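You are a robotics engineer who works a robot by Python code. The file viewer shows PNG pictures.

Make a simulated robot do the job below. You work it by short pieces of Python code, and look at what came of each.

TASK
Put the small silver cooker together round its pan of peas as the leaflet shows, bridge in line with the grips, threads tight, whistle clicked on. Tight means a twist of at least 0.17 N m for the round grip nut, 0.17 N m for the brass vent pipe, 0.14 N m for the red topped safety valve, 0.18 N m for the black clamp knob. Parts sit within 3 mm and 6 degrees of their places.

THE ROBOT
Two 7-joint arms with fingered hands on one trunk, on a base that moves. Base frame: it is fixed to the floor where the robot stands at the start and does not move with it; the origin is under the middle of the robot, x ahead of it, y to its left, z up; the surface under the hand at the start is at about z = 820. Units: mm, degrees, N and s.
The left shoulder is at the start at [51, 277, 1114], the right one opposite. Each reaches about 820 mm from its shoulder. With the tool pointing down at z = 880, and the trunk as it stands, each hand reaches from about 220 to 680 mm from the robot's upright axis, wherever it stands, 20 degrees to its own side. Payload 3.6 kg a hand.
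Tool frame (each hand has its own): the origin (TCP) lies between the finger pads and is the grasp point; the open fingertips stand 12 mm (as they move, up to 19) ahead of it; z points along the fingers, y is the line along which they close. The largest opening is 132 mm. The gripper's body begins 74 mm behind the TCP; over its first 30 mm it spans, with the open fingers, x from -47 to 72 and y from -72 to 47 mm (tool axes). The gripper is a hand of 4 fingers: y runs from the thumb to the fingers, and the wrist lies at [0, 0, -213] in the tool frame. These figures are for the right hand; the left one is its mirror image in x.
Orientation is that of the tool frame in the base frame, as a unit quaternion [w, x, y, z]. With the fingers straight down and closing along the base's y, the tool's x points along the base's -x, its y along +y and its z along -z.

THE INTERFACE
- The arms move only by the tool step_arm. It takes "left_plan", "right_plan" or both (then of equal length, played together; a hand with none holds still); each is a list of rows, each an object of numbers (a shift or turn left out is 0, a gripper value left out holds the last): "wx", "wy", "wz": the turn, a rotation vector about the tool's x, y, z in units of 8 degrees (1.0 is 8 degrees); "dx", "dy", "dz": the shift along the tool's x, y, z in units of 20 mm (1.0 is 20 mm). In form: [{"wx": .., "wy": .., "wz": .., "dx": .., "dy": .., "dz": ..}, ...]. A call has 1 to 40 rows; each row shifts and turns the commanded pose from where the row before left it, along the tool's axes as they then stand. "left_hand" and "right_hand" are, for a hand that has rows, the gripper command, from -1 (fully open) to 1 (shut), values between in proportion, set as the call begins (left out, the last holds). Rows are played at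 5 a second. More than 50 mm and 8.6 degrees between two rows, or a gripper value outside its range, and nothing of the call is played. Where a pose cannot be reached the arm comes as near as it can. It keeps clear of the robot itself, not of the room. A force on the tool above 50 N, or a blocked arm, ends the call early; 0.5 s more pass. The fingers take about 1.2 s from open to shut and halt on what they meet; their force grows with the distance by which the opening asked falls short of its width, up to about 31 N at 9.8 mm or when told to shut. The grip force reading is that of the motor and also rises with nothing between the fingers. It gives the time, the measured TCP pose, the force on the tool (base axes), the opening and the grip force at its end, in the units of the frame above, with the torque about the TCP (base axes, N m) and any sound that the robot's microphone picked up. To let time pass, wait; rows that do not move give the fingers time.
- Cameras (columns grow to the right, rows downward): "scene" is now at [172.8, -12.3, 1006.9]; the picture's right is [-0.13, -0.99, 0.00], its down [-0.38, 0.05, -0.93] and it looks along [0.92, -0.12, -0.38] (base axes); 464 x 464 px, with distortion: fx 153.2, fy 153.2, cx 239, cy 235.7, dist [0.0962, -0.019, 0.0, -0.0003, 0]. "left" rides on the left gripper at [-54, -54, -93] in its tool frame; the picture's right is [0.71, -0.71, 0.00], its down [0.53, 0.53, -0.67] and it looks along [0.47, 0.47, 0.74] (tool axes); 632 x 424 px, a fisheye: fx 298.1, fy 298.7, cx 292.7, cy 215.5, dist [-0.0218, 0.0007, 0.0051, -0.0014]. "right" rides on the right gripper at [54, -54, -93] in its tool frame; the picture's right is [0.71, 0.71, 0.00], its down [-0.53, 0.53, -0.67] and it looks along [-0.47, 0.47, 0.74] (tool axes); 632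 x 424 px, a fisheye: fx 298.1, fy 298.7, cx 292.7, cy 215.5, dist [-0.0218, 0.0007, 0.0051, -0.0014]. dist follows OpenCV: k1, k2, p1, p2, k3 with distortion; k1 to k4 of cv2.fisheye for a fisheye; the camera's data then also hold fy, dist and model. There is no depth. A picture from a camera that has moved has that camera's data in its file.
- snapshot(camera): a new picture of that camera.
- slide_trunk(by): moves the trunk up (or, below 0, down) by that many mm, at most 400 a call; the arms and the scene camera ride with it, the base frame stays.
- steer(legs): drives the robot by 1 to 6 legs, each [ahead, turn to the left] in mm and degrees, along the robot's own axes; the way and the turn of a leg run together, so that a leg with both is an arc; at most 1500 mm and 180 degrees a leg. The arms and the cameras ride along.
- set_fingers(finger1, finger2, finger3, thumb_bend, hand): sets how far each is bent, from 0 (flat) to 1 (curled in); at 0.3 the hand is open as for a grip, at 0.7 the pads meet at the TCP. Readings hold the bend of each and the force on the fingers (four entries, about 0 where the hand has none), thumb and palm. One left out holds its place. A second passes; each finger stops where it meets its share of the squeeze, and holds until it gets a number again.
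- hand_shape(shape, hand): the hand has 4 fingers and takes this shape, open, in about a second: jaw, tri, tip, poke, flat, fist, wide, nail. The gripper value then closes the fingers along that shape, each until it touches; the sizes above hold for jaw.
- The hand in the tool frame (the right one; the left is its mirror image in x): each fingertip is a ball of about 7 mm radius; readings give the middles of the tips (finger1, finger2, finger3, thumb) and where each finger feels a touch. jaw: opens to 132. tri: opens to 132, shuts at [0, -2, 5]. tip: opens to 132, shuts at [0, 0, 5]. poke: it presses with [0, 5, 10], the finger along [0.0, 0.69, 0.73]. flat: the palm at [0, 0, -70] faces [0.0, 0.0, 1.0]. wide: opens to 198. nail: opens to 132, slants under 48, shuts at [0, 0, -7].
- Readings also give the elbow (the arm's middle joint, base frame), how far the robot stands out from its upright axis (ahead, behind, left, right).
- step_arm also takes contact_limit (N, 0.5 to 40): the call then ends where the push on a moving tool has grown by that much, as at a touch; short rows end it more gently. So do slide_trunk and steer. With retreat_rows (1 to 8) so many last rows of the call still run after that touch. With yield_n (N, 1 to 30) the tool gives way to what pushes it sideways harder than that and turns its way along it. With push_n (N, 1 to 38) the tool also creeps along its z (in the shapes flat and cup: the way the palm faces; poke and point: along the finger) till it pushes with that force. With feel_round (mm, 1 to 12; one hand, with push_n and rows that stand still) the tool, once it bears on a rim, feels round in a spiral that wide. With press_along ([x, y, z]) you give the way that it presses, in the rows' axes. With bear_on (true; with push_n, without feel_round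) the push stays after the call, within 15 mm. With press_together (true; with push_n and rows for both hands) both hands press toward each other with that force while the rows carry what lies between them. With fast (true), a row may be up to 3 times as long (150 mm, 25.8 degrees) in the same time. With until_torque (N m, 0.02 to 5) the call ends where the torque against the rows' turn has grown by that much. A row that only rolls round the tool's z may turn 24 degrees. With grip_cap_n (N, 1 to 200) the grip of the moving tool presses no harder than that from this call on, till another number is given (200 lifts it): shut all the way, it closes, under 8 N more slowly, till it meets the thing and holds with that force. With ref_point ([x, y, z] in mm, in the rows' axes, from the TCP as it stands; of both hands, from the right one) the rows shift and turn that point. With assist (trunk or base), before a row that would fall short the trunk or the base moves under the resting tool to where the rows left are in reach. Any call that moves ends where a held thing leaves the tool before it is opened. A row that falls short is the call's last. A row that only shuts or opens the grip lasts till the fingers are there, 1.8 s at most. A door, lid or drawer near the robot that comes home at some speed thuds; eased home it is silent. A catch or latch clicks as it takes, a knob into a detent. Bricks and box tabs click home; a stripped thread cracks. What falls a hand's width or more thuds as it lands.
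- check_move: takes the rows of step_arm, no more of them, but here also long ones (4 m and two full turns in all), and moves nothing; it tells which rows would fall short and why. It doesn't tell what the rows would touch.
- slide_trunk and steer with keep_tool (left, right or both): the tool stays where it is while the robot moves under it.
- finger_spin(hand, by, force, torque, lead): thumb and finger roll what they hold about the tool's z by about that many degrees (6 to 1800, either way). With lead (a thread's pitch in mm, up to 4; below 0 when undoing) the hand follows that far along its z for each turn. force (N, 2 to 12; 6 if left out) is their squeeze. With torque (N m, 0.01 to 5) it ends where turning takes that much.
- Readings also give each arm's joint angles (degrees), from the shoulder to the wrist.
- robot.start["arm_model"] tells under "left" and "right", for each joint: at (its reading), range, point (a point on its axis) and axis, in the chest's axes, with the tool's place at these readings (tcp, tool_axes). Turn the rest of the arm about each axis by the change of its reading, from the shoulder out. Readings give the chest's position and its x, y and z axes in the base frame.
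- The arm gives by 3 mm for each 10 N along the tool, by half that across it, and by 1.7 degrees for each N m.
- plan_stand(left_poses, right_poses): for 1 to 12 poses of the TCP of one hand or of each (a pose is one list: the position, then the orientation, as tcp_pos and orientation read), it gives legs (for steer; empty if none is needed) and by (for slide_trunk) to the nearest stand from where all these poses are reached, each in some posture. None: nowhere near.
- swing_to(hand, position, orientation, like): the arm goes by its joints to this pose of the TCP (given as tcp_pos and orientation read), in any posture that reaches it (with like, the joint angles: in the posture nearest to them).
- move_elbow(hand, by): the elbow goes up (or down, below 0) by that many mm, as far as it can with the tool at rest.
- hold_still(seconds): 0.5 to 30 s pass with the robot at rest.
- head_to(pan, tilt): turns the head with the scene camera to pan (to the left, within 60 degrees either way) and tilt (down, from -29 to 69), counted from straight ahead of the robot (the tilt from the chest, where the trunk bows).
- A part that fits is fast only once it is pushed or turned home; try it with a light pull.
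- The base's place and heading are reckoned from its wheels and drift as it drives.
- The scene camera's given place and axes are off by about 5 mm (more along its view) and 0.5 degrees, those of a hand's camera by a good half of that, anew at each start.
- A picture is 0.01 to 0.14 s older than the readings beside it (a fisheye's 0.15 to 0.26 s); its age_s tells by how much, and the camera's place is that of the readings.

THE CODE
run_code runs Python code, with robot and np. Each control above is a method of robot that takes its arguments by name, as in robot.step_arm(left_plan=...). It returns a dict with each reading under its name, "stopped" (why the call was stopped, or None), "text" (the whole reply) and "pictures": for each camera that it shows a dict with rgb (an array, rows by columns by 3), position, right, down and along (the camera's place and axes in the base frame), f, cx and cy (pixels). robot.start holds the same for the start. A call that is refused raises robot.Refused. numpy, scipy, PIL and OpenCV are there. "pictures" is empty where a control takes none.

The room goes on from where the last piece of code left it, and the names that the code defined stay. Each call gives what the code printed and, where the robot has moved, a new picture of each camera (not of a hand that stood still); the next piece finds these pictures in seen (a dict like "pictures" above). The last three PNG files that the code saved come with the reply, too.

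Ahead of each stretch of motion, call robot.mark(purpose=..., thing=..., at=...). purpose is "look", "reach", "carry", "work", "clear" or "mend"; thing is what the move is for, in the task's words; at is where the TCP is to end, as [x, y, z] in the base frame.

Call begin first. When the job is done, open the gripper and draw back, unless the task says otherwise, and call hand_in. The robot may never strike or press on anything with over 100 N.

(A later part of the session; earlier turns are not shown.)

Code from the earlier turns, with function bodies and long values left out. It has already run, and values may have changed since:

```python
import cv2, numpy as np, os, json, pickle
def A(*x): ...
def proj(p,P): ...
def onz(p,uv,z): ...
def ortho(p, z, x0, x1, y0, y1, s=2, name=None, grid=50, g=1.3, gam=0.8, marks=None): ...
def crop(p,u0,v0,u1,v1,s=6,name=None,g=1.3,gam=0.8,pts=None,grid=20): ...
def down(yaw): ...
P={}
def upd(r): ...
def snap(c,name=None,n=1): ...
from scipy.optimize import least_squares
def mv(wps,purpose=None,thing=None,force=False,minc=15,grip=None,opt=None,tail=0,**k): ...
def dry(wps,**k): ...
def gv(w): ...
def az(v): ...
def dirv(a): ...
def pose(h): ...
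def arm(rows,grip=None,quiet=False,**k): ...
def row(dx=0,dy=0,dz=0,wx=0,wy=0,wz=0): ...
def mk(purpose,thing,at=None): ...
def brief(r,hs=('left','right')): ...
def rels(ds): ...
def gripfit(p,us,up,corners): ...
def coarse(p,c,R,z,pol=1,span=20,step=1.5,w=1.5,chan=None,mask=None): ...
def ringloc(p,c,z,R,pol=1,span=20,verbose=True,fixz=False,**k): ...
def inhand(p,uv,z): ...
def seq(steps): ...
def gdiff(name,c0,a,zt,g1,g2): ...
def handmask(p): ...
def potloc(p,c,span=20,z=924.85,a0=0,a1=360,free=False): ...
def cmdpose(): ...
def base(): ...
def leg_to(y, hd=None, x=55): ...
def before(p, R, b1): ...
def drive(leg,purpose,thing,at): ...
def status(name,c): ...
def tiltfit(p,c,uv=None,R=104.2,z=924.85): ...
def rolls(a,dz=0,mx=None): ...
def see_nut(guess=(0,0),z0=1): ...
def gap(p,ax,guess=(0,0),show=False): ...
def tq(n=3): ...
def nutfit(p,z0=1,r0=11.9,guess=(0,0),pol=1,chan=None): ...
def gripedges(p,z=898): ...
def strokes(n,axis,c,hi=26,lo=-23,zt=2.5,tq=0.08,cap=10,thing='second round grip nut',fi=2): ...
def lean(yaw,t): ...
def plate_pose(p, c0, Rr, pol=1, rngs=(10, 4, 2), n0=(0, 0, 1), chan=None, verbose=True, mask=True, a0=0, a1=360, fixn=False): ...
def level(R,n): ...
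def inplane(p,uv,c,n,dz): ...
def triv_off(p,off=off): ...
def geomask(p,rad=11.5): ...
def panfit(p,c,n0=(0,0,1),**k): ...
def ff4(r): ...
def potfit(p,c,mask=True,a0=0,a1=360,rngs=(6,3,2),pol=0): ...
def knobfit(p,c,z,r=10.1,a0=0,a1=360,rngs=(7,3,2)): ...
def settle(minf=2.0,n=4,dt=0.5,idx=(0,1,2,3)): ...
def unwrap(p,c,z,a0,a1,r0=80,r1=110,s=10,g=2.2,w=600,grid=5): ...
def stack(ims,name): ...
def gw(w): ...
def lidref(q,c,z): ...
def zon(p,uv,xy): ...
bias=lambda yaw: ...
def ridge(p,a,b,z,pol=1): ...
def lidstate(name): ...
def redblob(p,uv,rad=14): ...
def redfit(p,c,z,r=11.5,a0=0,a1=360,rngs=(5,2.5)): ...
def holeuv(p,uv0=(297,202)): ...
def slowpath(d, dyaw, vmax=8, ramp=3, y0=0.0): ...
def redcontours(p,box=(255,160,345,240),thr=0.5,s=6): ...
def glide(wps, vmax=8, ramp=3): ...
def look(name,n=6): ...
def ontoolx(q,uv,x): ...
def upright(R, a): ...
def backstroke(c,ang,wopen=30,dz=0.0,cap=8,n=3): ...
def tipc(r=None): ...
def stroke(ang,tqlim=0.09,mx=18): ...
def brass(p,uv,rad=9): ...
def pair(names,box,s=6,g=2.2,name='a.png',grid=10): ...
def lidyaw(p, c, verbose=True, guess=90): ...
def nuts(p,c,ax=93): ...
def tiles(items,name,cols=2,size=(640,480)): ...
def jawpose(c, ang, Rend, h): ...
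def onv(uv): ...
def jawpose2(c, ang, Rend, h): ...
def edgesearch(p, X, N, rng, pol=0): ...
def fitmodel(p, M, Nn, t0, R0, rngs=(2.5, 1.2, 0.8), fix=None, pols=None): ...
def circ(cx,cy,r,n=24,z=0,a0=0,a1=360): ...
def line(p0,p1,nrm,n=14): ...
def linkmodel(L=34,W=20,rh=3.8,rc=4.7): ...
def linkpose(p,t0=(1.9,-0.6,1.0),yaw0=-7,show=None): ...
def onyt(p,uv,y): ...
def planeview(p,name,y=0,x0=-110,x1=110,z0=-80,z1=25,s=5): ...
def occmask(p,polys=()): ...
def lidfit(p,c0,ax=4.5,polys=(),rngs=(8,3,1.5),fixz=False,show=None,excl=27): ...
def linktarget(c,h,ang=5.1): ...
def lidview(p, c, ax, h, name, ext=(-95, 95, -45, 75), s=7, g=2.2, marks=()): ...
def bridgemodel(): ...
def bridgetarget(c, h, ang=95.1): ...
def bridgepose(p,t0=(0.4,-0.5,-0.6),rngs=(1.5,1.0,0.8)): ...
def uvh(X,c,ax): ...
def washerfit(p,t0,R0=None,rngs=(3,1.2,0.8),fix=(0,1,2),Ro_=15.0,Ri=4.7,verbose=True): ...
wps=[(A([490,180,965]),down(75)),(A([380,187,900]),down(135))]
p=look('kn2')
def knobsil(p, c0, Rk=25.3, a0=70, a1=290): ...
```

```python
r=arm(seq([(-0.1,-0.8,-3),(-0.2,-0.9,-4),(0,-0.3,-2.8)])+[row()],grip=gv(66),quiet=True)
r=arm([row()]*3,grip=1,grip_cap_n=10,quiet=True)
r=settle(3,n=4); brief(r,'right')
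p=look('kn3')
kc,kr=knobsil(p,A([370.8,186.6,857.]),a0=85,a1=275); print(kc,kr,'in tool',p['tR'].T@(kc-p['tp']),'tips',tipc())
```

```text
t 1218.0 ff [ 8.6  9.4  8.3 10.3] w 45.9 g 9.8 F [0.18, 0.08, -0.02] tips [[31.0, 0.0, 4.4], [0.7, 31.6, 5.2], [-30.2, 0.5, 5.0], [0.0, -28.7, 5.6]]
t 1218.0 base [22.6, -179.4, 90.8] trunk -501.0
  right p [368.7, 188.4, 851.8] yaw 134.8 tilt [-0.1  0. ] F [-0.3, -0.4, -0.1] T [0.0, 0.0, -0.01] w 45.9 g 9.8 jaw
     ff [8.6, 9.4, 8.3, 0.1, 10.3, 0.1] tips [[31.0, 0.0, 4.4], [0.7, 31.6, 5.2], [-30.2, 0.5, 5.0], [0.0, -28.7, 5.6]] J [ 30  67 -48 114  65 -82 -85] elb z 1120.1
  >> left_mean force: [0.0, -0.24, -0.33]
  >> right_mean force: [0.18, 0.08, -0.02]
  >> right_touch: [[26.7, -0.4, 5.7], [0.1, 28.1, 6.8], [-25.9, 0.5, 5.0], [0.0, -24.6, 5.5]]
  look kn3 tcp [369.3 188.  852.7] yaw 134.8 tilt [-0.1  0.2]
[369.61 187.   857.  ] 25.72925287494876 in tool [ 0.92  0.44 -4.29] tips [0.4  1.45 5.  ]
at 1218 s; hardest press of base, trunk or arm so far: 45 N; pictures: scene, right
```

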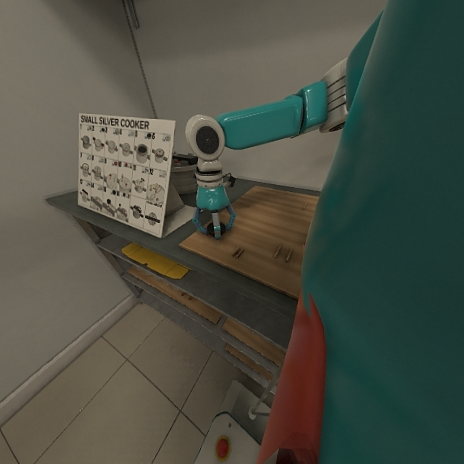

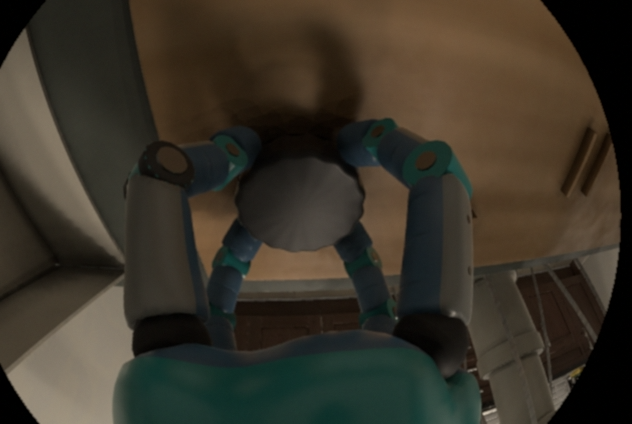

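```python
mk('carry','clamp knob',[605,190,1012])
r=arm(seq([(0,0,2),(0,0,4),(0,0,6),(0,0,8)]),contact_limit=6)
p=look('kn4'); kc,kr=knobsil(p,p['tp']+p['tR']@A([0.9,0.4,-4.3]),a0=85,a1=275); print(kr,'in tool',p['tR'].T@(kc-p['tp']))
if not r['stopped'] and abs(kr-25.7)<0.5:
    r=arm(glide([(A([400,185,915]),down(135)),(A([520,185,985]),down(138)),(A([600,190,1012]),down(140))],vmax=22,ramp=3))
    s=snap('scene','s21',8); uv=proj(s,pose('right')[0]); crop(s,int(uv[0])-25,int(uv[1])-25,int(uv[0])+25,int(uv[1])+25,s=16,name='a.png',g=1.5,grid=1000,pts=np.array([pose('right')[0]+A([0,0,d]) for d in (4.3,-23.7)]))
print(leg_to(185,x=25))
```

```text
t 1219.5 base [22.6, -179.4, 90.8] trunk -501.0
  right p [369.1, 185.7, 873.7] yaw 134.7 tilt [-0.1  0.1] F [-0.1, -0.2, 0.5] T [-0.02, -0.01, 0.0] w 45.9 g 10.1 jaw
     ff [8.6, 9.5, 8.3, 0.1, 10.3, 0.1] tips [[31.0, 0.0, 4.4], [0.7, 31.6, 5.2], [-30.2, 0.5, 5.0], [0.0, -28.7, 5.6]] J [ 31  68 -46 117  68 -84 -84] elb z 1129.8
  >> right_touch: [[27.1, -0.7, 6.4], [-0.2, 28.4, 6.0], [-26.1, -0.2, 5.2], [-0.1, -25.5, 6.1]]
  look kn4 tcp [369.6 186.5 873.8] yaw 134.7 tilt [-0.1  0.2]
25.814865622374597 in tool [ 0.95  0.29 -4.3 ]
t 1223.1 base [22.6, -179.4, 90.8] trunk -501.0
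  right p [601.0, 193.0, 1010.2] yaw 140.1 tilt [ 0.  -0.3] F [0.7, 0.0, -0.8] T [0.02, 0.01, -0.03] w 46.5 g 9.7 jaw
     ff [9.0, 10.1, 9.0, 0.0, 10.6, 0.0] tips [[31.0, 0.0, 4.4], [0.7, 31.6, 5.2], [-30.2, 0.5, 5.0], [0.0, -28.7, 5.6]] J [  24   98  -32   94   98  -81 -133] elb z 1267.8
  >> right_touch: [[26.5, -0.2, 6.3], [0.3, 27.7, 4.9], [-26.3, 0.1, 4.8], [0.6, -24.5, 6.3]]
([364.4, -2.0], array([ 23.87, 185.  ,  88.8 ]))
at 1223 s; hardest press of base, trunk or arm so far: 45 N; pictures: scene, right, a.png
```

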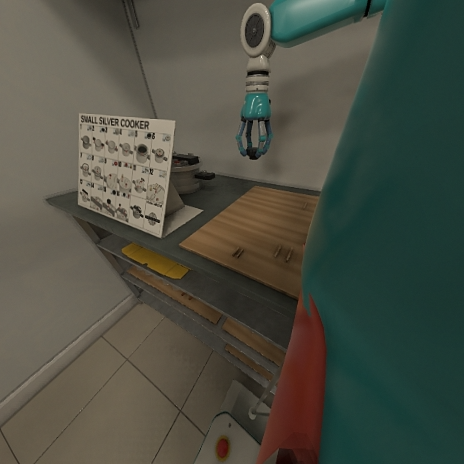

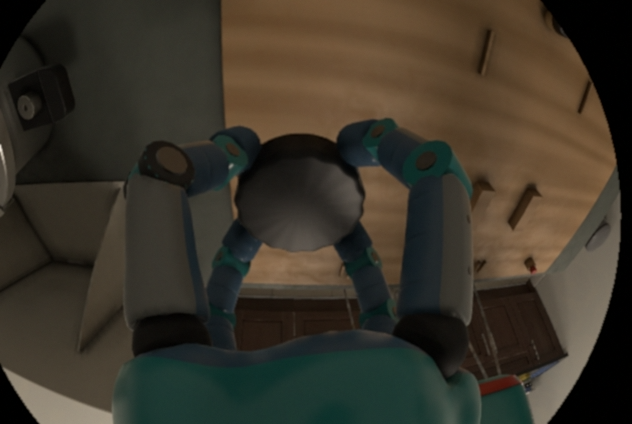

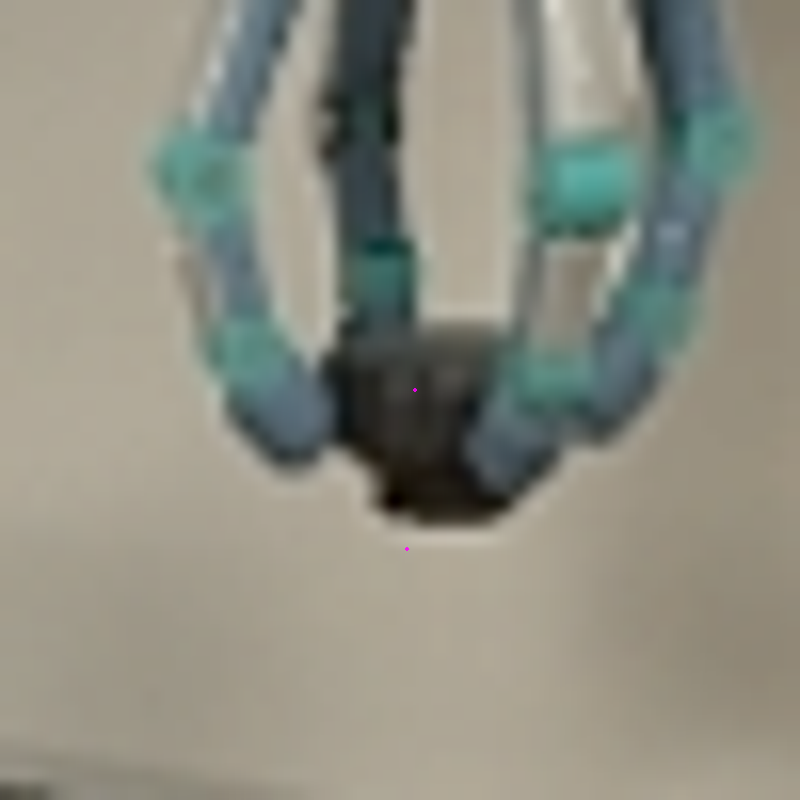

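```python
r=drive([362,-0.8],'carry','clamp knob',[605,545,1011])
upd(robot.hold_still(seconds=0.5)); p=look('kn5')
KPOLY=[[(230,130),(370,130),(370,255),(230,255)],[(118,135),(200,135),(218,345),(115,350)],[(400,135),(478,135),(474,345),(390,345)],[(100,345),(490,345),(490,423),(100,423)]]
ortho(p,958.5,480,740,430,710,s=4,name='a.png',grid=20,g=2.2)
```

```text
t 1226.0 base [18.4, 177.9, 89.6] trunk -501.0
  right p [607.8, 538.8, 1010.8] yaw 138.9 tilt [-0.1 -0.2] F [-0.2, 0.0, -0.4] T [0.03, 0.0, 0.01] w 46.5 g 9.8 jaw
     ff [9.0, 10.1, 8.8, 0.0, 10.5, 0.0] tips [[31.0, 0.0, 4.4], [0.7, 31.6, 5.2], [-30.2, 0.5, 5.0], [0.0, -28.7, 5.6]] J [  24   98  -32   94   98  -81 -133] elb z 1270.4
  >> right_touch: [[27.5, 0.2, 6.2], [-0.4, 27.1, 5.0], [-25.6, 0.5, 4.6], [-0.4, -24.4, 5.9]]
  look kn5 tcp [ 607.7  538.6 1009.7] yaw 139.0 tilt [-0.1 -0.2]
at 1226 s; hardest press of base, trunk or arm so far: 45 N; pictures: scene, right, left, a.png
```

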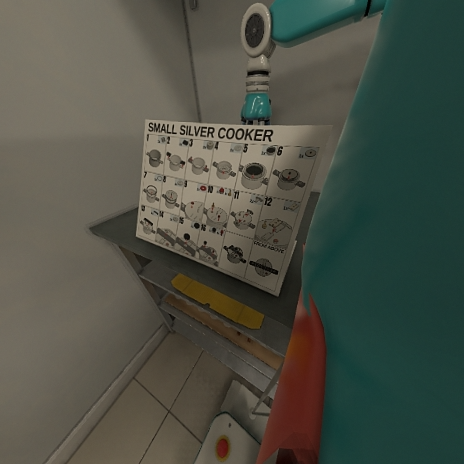

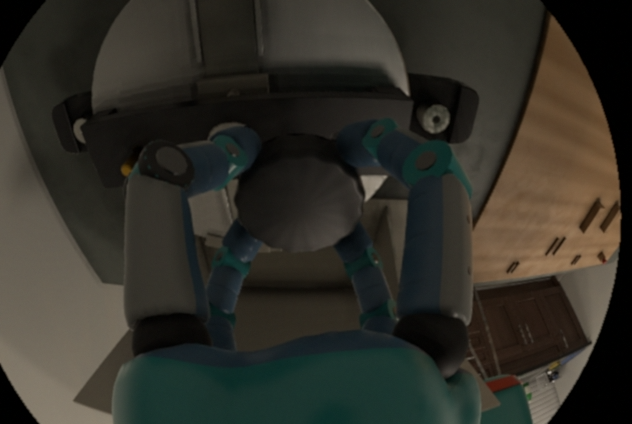

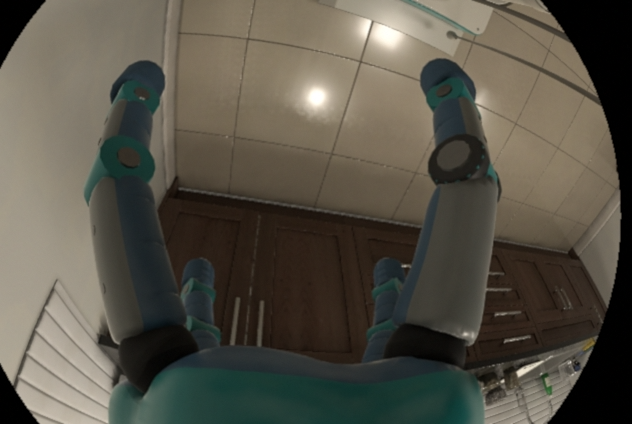

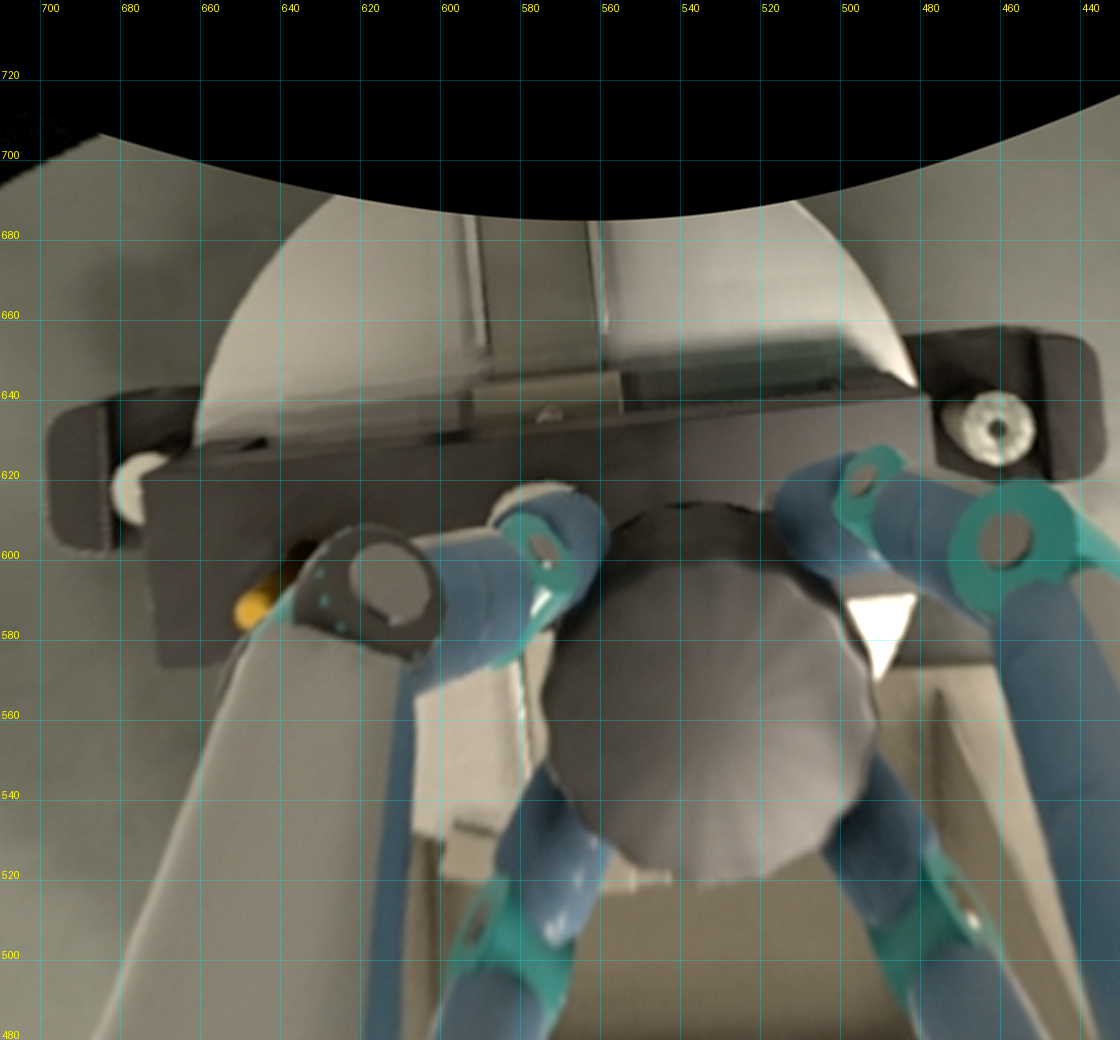

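```python
KPOLY2=KPOLY+[[(78,112),(415,92),(420,150),(105,192)]]
c=lidfit(p,A([606,573,934.5]),ax=5.5,polys=KPOLY2,rngs=(5,2,1.2),show='a.png')
lidview(p,c,5.5,-23.5,'b.png',ext=(-45,55,-185,185),s=3,g=2.2,marks=[(0,141,12),(0,-141,12)])
lidview(p,c,5.5,3.5,'c.png',ext=(-100,100,-60,60),s=6,g=2.2)
```

```text
lid [606.58 573.5  933.98] n 41 med 0.15 | in tool [-23.79 -25.84  75.61]
at 1226 s; hardest press of base, trunk or arm so far: 45 N; pictures: a.png, b.png, c.png
```

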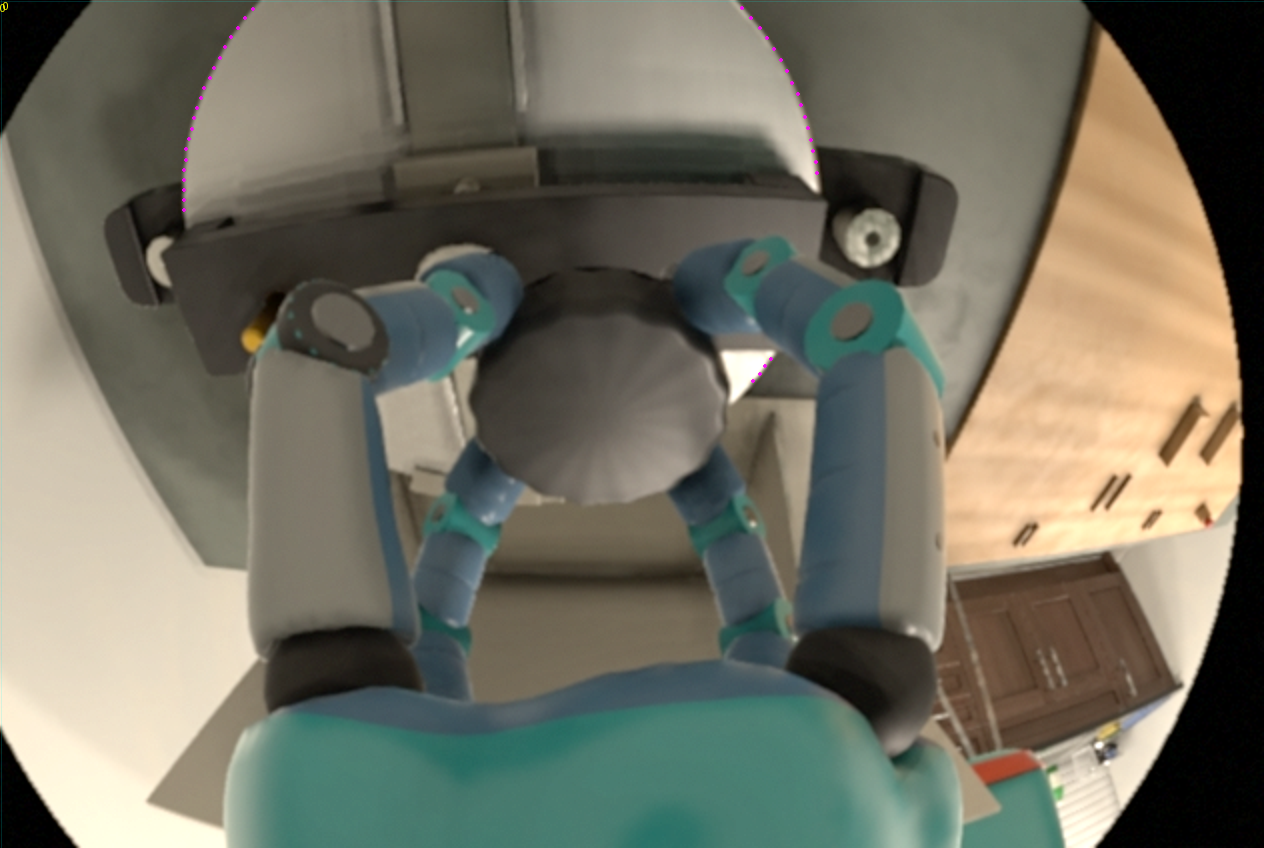

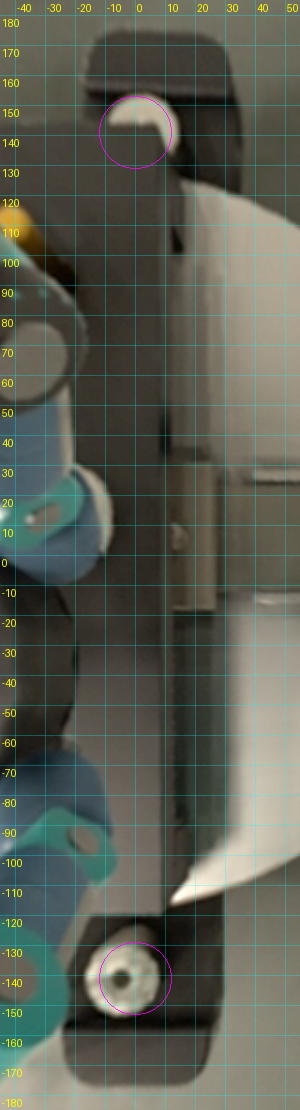

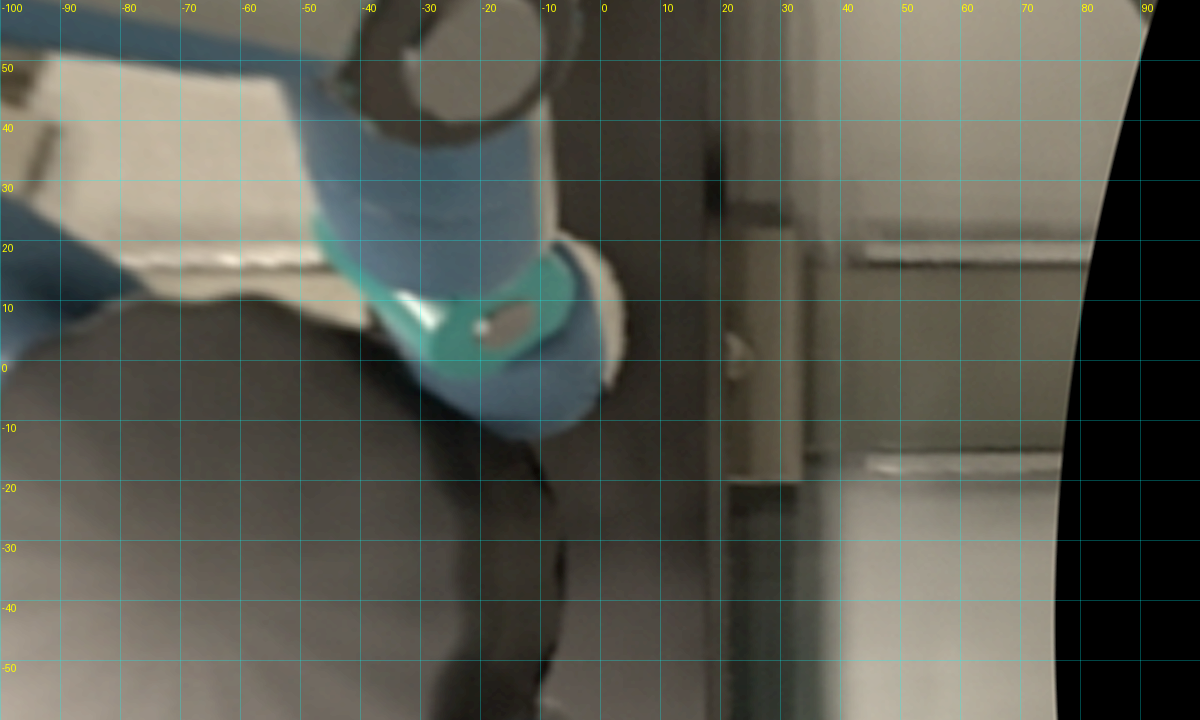

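```python
kh=A([0.95,0.35,23.7]); Rj=down(140)
c=A([606.4,573.6,934.2])
pj=c+A([0,0,37.5+4])-Rj@kh; print(pj)
mk('carry','clamp knob',pj)
r=arm(glide([(pj+A([0,-4,9]),Rj),(pj,Rj)],vmax=8,ramp=2)+[row()]*2,quiet=True)
p=look('kn6')
KPOLY3=KPOLY+[[(90,105),(510,105),(510,190),(90,190)]]
c=lidfit(p,c,ax=5.8,polys=KPOLY3,rngs=(3,1.5,1.2),show='a.png')
print('hole rel lid',uvh(p['tp']+p['tR']@kh,c,5.8))
lidview(p,c,5.8,3.5,'c.png',ext=(-100,100,-60,60),s=6,g=2.2)
```

```text
[605.9  574.48 999.4 ]
  look kn6 tcp [605.4 575.  997.8] yaw 140.0 tilt [0.3 0. ]
  lid [606.62 574.37 934.23] n 39 med 0.11 | in tool [ 1.05 -0.09 63.58]
hole rel lid [-0.59 -0.23 39.88]
at 1229 s; hardest press of base, trunk or arm so far: 45 N; pictures: scene, right, a.png, c.png
```

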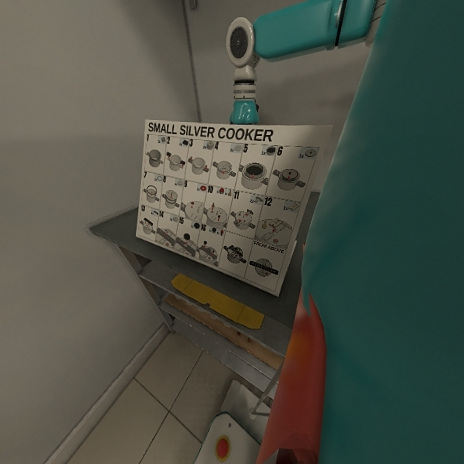

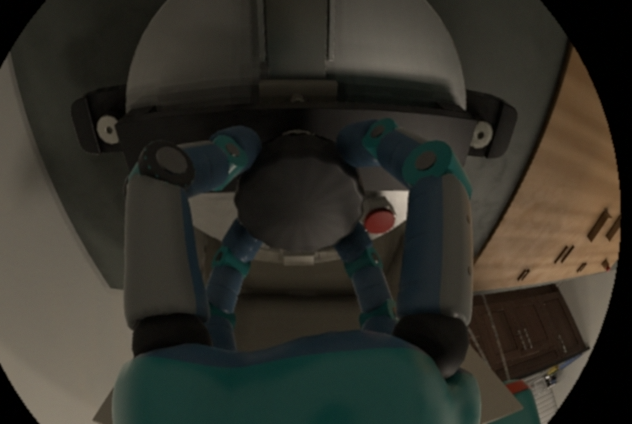

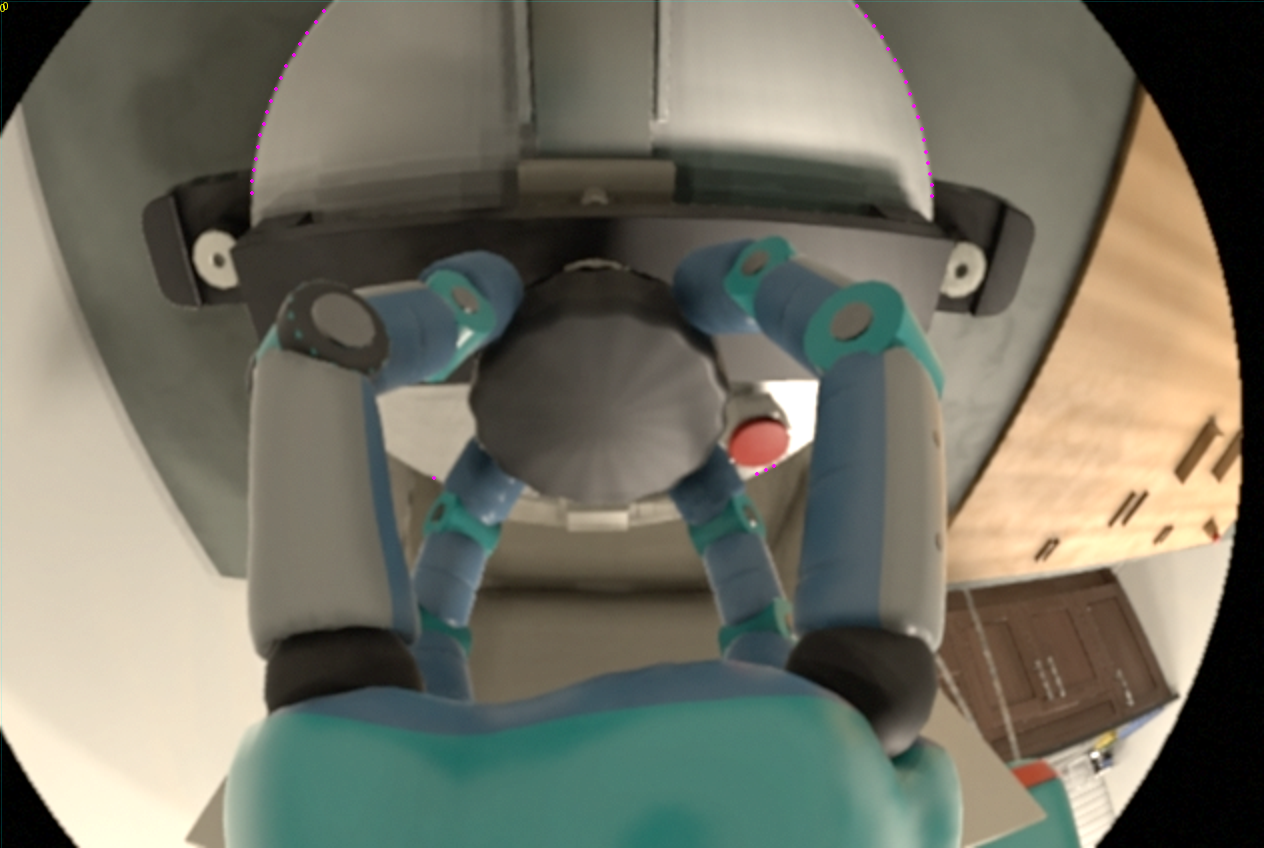

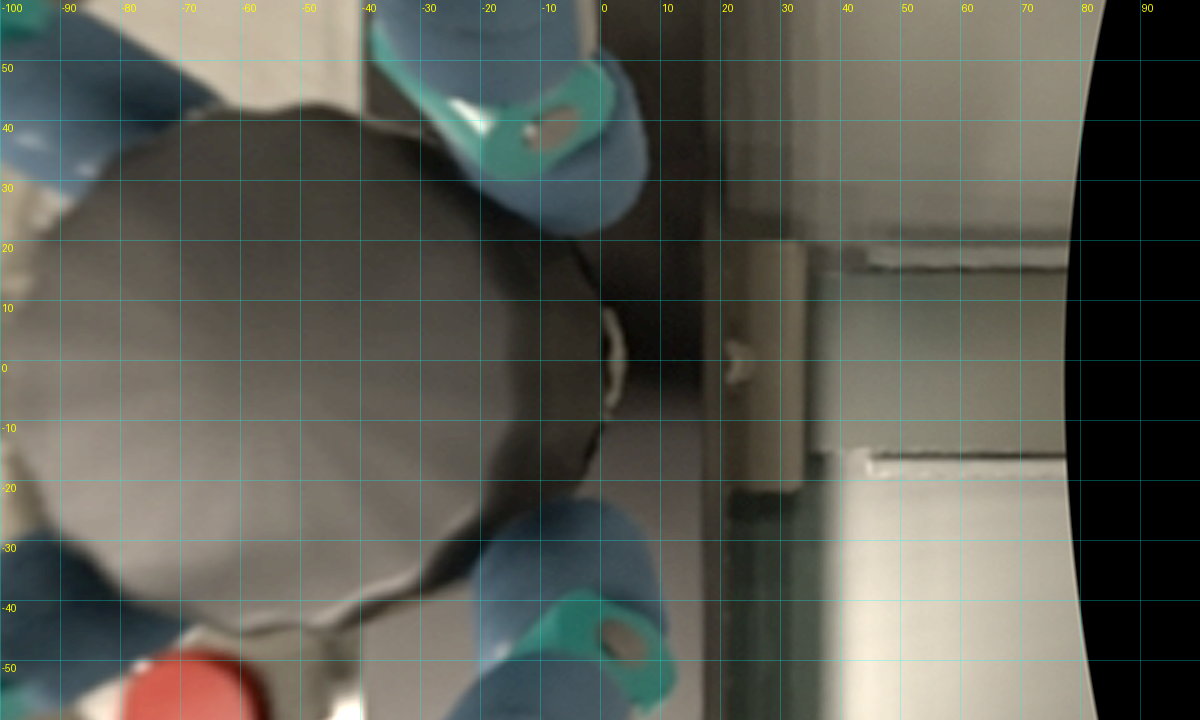

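```python
r=arm(seq([(0.2,0.1,-1)]+[(0,0,-1.0)]*14),contact_limit=2.5)
r=upd(robot.hold_still(seconds=0.5)); print(r['right_mean force'],r['right_torque'])
p=look('kn7')
c=lidfit(p,c,ax=5.8,polys=KPOLY3,rngs=(3,1.5,1.2))
print('hole rel lid',uvh(p['tp']+p['tR']@kh,c,5.8))
```

```text
t 1232.5 base [18.4, 177.8, 89.6] trunk -501.0
  right p [606.6, 575.8, 986.8] yaw 140.0 tilt [0.3 0. ] F [0.7, -1.8, 1.2] T [-0.07, 0.02, 0.01] w 46.3 g 10.1 jaw
     ff [9.9, 9.5, 8.9, 0.1, 10.5, 0.0] tips [[31.0, 0.0, 4.4], [0.7, 31.6, 5.2], [-30.2, 0.5, 5.0], [0.1, -28.4, 4.2]] J [  31   88  -34   87   90  -85 -134] elb z 1226.2
  >> right_touch: [[26.1, 0.3, 5.8], [0.1, 28.3, 5.6], [-25.2, -0.1, 5.0], [0.8, -25.0, 6.2]]
  >> stopped in row 15 (right hand): the force on the tool changed by as much as was asked; the commanded pose now lies on the row's line, as far along as the tool got
[0.14, -1.36, 2.4] [-0.02, 0.04, -0.03]
  look kn7 tcp [606.1 575.5 986.5] yaw 140.0 tilt [0.2 0. ]
  lid [607.38 574.72 934.24] n 36 med 0.10 | in tool [ 1.3  -0.08 52.27]
hole rel lid [-0.66 -0.06 28.57]
at 1233 s; hardest press of base, trunk or arm so far: 45 N; pictures: scene, right
```

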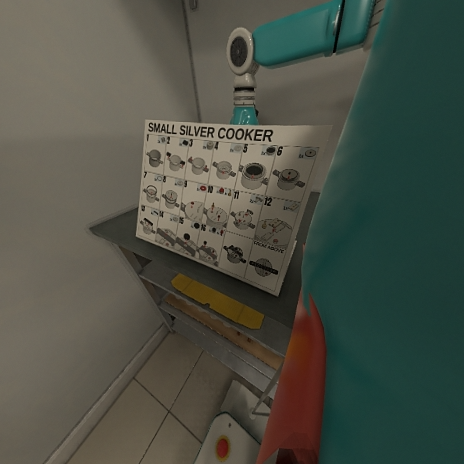

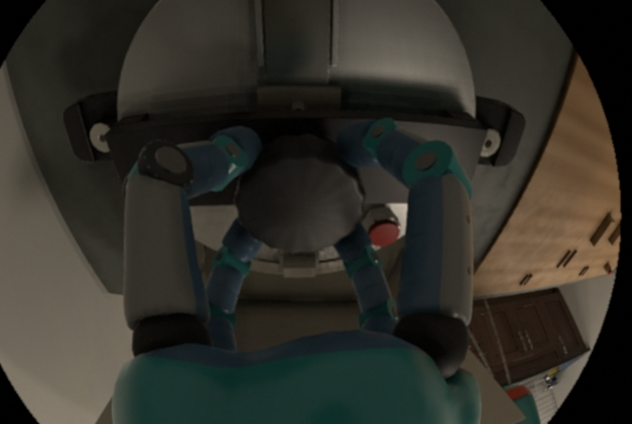

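```python
mk('work','clamp knob',[606.5,575,985])
r=arm(seq([(0,-0.4,-0.15)]),quiet=True)
r=stroke(270,0.09,mx=18)
p=look('kn8')
print(tipc(),pose('right')[0])
```

```text
t 1237.4 base [18.4, 177.8, 89.5] trunk -501.0
  right p [603.6, 573.8, 985.8] yaw -129.9 tilt [-0.2 -0.1] F [-1.3, 0.9, -1.8] T [0.01, 0.04, 0.04] w 45.9 g 9.8 jaw
     ff [9.4, 9.6, 8.6, 0.0, 10.7, 0.1] tips [[31.0, 0.0, 4.4], [0.1, 31.2, 4.6], [-30.2, 0.5, 5.0], [-0.4, -29.3, 6.0]] J [ 30  88 -33  87  90 -85 136] elb z 1228.9
  >> right_touch: [[26.9, 0.6, 6.0], [0.1, 28.2, 6.9], [-26.7, -0.7, 4.4], [-0.1, -25.1, 6.0]]
  look kn8 tcp [604.3 574.1 986. ] yaw -130.0 tilt [-0.2 -0.1]
[0.4  0.95 5.  ] [604.25 574.07 985.98]
at 1237 s; hardest press of base, trunk or arm so far: 45 N; pictures: scene, right
```

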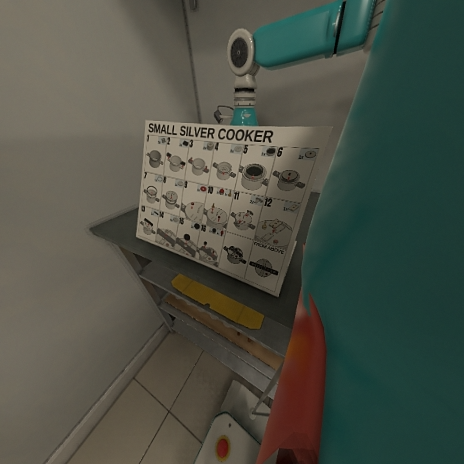

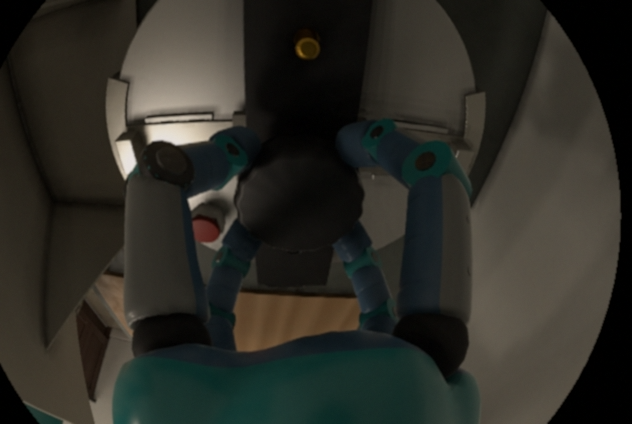

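```python
KPOLY4=KPOLY+[[(240,0),(378,0),(338,292),(252,292)]]
c=lidfit(p,c,ax=5.0,polys=KPOLY4,rngs=(4,1.5,1.2))
v=onz(p,(307.5,46.5),c[2]+42); print('vent',v.round(1),'az %.1f'%az(v-c),np.linalg.norm((v-c)[:2]))
lidview(p,c,5.8,3.5,'c.png',ext=(-120,120,-60,70),s=5,g=2.2)
```

```text
lid [605.15 575.34 934.15] n 27 med 0.10 | in tool [ 1.73 -0.06 51.83]
vent [602.2 635.2 976.1] az 92.8 59.88799191245965
at 1237 s; hardest press of base, trunk or arm so far: 45 N; pictures: c.png
```

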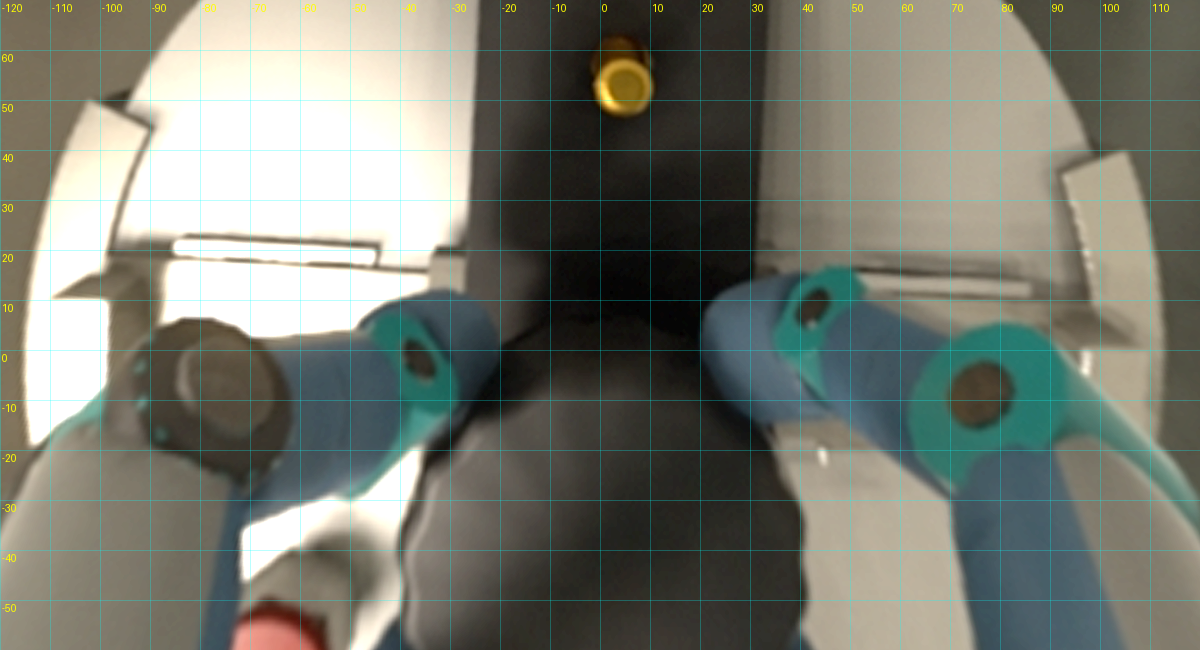

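```python
r=backstroke(A([605.7,574.3]),270,wopen=64,dz=0.6,cap=12)
p=look('kn9')
c=lidfit(p,c,ax=3,polys=KPOLY3,rngs=(4,1.5,1.2))
lidview(p,c,3.0,-23.5,'b.png',ext=(-45,55,-185,185),s=3,g=2.2,marks=[(0,141,12),(0,-141,12)])
lidview(p,c,3.0,3.5,'c.png',ext=(-100,100,-60,60),s=6,g=2.2)
```

```text
t 1243.5 base [18.4, 177.8, 89.5] trunk -501.0
  right p [605.5, 574.1, 986.4] yaw 139.8 tilt [ 0.  -0.3] F [-0.3, -1.2, -0.4] T [0.04, -0.01, 0.05] w 48.5 g 12.4 jaw
     ff [10.5, 10.5, 10.2, 0.0, 10.3, 0.0] tips [[29.8, -0.1, 5.3], [-0.2, 30.0, 4.1], [-30.2, -0.1, 4.8], [0.6, -30.1, 4.6]] J [  30   87  -32   87   90  -86 -134] elb z 1222.6
  >> left_mean force: [0.05, -0.3, 0.22]
  >> right_mean force: [0.03, 0.02, 0.34]
  >> right_touch: [[26.1, 0.5, 4.9], [0.2, 26.9, 4.9], [-27.0, -0.3, 5.2], [0.0, -25.8, 4.6]]
  look kn9 tcp [605.7 574.  986.2] yaw 139.8 tilt [-0.1 -0.2]
  lid [606.93 574.64 934.74] n 36 med 0.20 | in tool [ 0.48 -1.43 51.44]
at 1244 s; hardest press of base, trunk or arm so far: 45 N; pictures: scene, right, b.png, c.png
```

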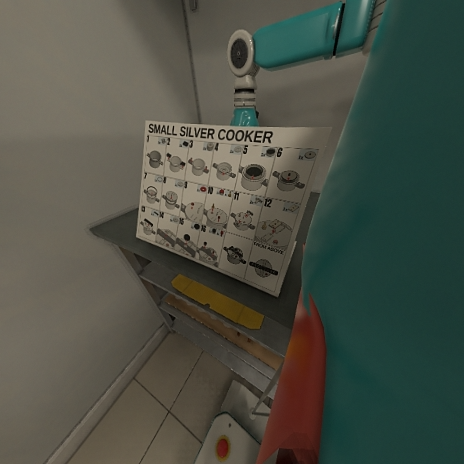

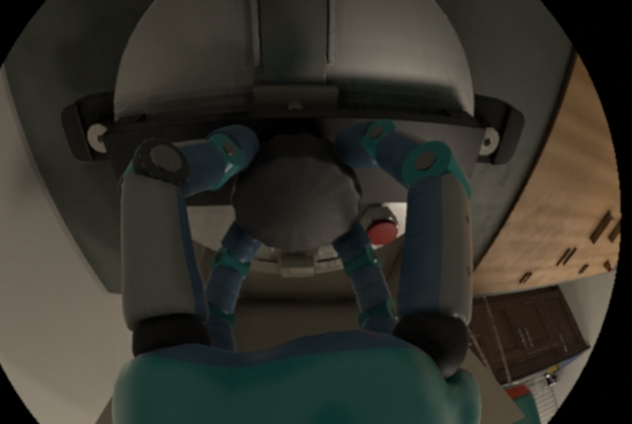

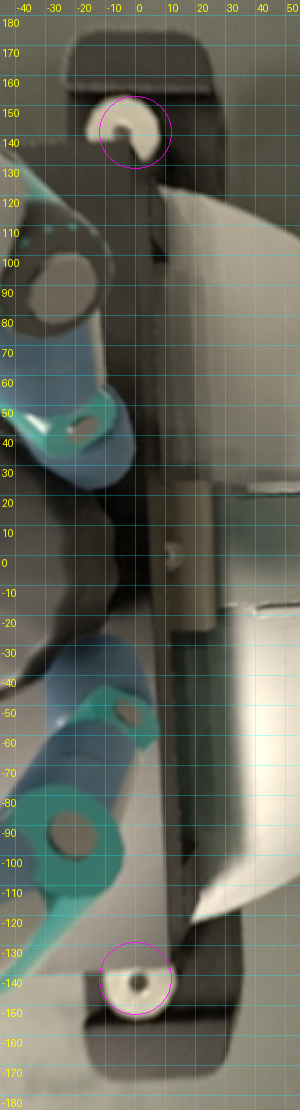

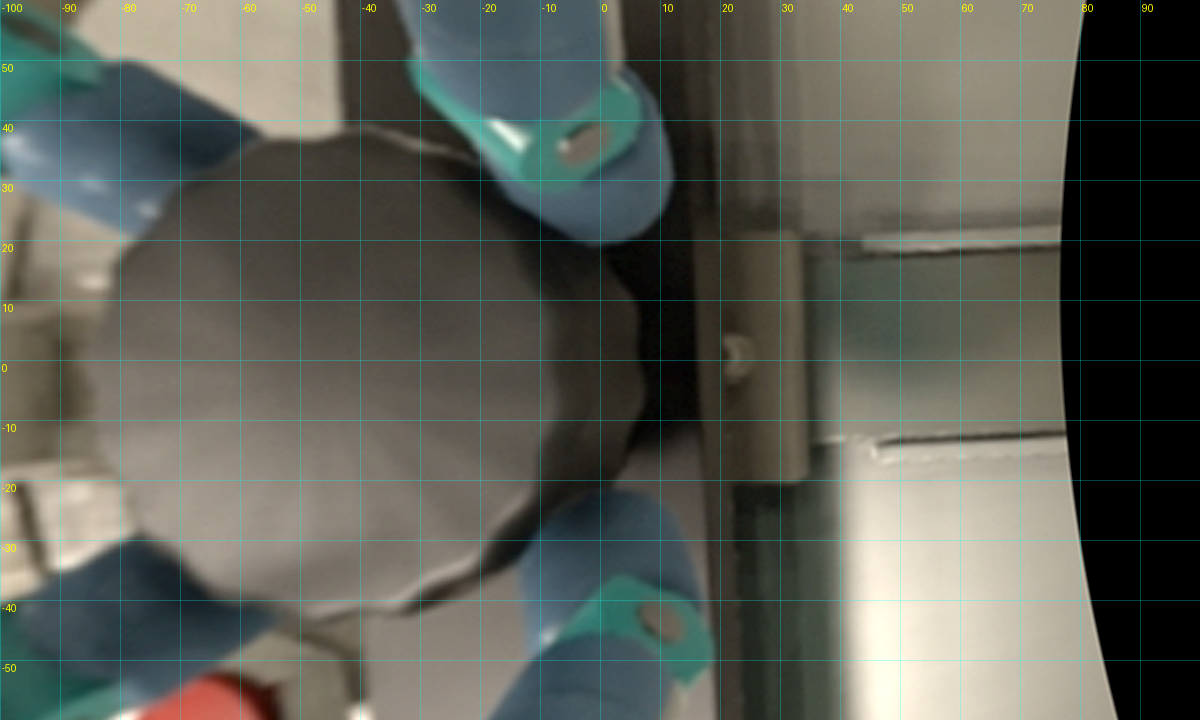

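```python
def strokep(ang,tqlim=0.09,mx=18,push=5):
    ref=tipc()*A([0.8,0.8,1])
    return arm([row(wz=mx/2)]+rolls(ang-mx/2,mx=mx),ref_point=[float(v) for v in ref],until_torque=tqlim,push_n=push)
r=arm([row(dz=1.0)],quiet=True)
r=strokep(270,0.09)
tq(1)
```

```text
t 1247.6 base [18.4, 177.8, 89.5] trunk -501.0
  right p [605.2, 574.2, 985.5] yaw -130.2 tilt [-0.1  0.2] F [-0.7, -0.8, 4.6] T [-0.01, 0.01, 0.03] w 48.5 g 12.1 jaw
     ff [11.0, 11.4, 11.6, 0.1, 11.2, 0.0] tips [[29.8, -0.1, 5.3], [-0.3, 30.9, 5.2], [-30.2, -0.1, 4.8], [0.6, -30.1, 4.6]] J [ 26  85 -26  87  87 -88 136] elb z 1208.4
  >> right_touch: [[24.8, -0.4, 5.5], [0.4, 27.0, 4.7], [-27.3, -0.3, 4.5], [0.3, -26.4, 4.8]]
  Tz [0.03] mean 0.030 F [-0.7, -1.3, 4.7] ff [10.9, 11.6, 11.8, 0.0, 11.0, 0.0]
at 1248 s; hardest press of base, trunk or arm so far: 45 N; pictures: scene, right
```

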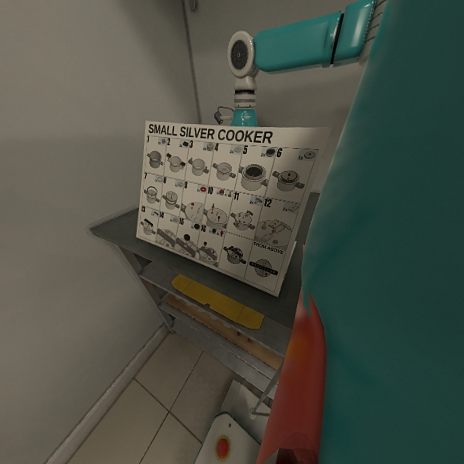

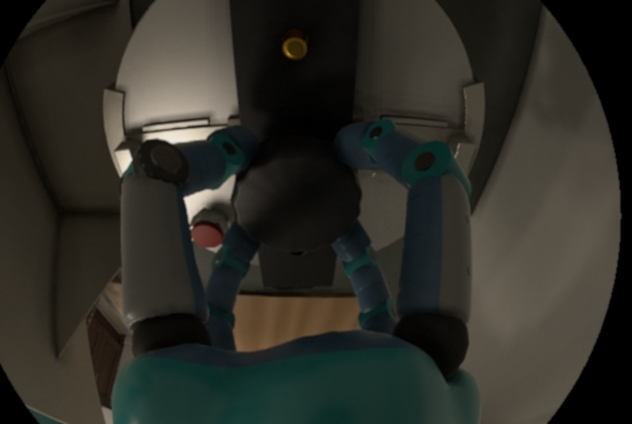

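```python
r=backstroke(A([605.5,574.0]),270,wopen=64,dz=-1.2,cap=12)
r=arm([row(dz=1.0)],quiet=True)
r=strokep(270,0.09)
tq(1)
p=look('kn10'); c=lidfit(p,c,ax=5.8,polys=KPOLY4,rngs=(4,1.5,1.2))
kc,kr=knobsil(p,p['tp']+p['tR']@A([0.9,-0.9,-4.3]),a0=85,a1=275); print('knob r at z_tool -4.3',kr)
```

```text
t 1254.3 base [18.4, 177.8, 89.5] trunk -503.0
  right p [605.5, 573.6, 982.8] yaw 139.9 tilt [-0.  -0.1] F [-1.3, -0.6, 0.2] T [-0.01, 0.0, -0.02] w 49.0 g 11.9 jaw
     ff [10.2, 11.1, 10.3, 0.0, 10.2, 0.0] tips [[30.2, 0.2, 4.7], [-0.1, 30.0, 5.1], [-31.2, 0.3, 5.0], [-0.4, -30.4, 5.0]] J [  27   85  -29   86   88  -87 -134] elb z 1212.8
  >> left_mean force: [0.01, 0.0, 0.0]
  >> right_mean force: [-0.42, -0.16, 0.11]
  >> right_touch: [[26.4, -0.1, 6.4], [0.0, 26.9, 6.0], [-27.3, 0.6, 5.7], [-0.2, -26.3, 6.3]]
t 1258.3 base [18.4, 177.8, 89.5] trunk -503.0
  right p [606.4, 574.4, 981.1] yaw -130.0 tilt [-0.1 -0.2] F [-1.9, -4.4, 4.5] T [-0.02, -0.03, -0.02] w 50.0 g 11.9 jaw
     ff [10.9, 11.9, 12.1, 0.0, 10.3, 0.0] tips [[30.1, 0.0, 5.1], [-0.1, 30.0, 5.1], [-31.2, 0.3, 5.0], [-0.4, -30.4, 5.0]] J [ 23  81 -20  86  83 -92 135] elb z 1189.7
  >> right_touch: [[25.7, -0.3, 5.1], [0.0, 26.6, 5.4], [-26.9, -0.1, 4.5], [-0.4, -27.5, 4.5]]
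  Tz [0.08] mean 0.080 F [-1.9, -3.3, 4.6] ff [10.9, 11.9, 12.0, 0.0, 10.1, 0.1]
  look kn10 tcp [606.2 574.3 981.6] yaw -130.0 tilt [-0.1 -0.1]
  lid [606.   575.58 934.76] n 27 med 0.10 | in tool [ 0.97 -0.92 46.88]
knob r at z_tool -4.3 26.353563690750942
at 1259 s; hardest press of base, trunk or arm so far: 45 N; pictures: scene, right
```

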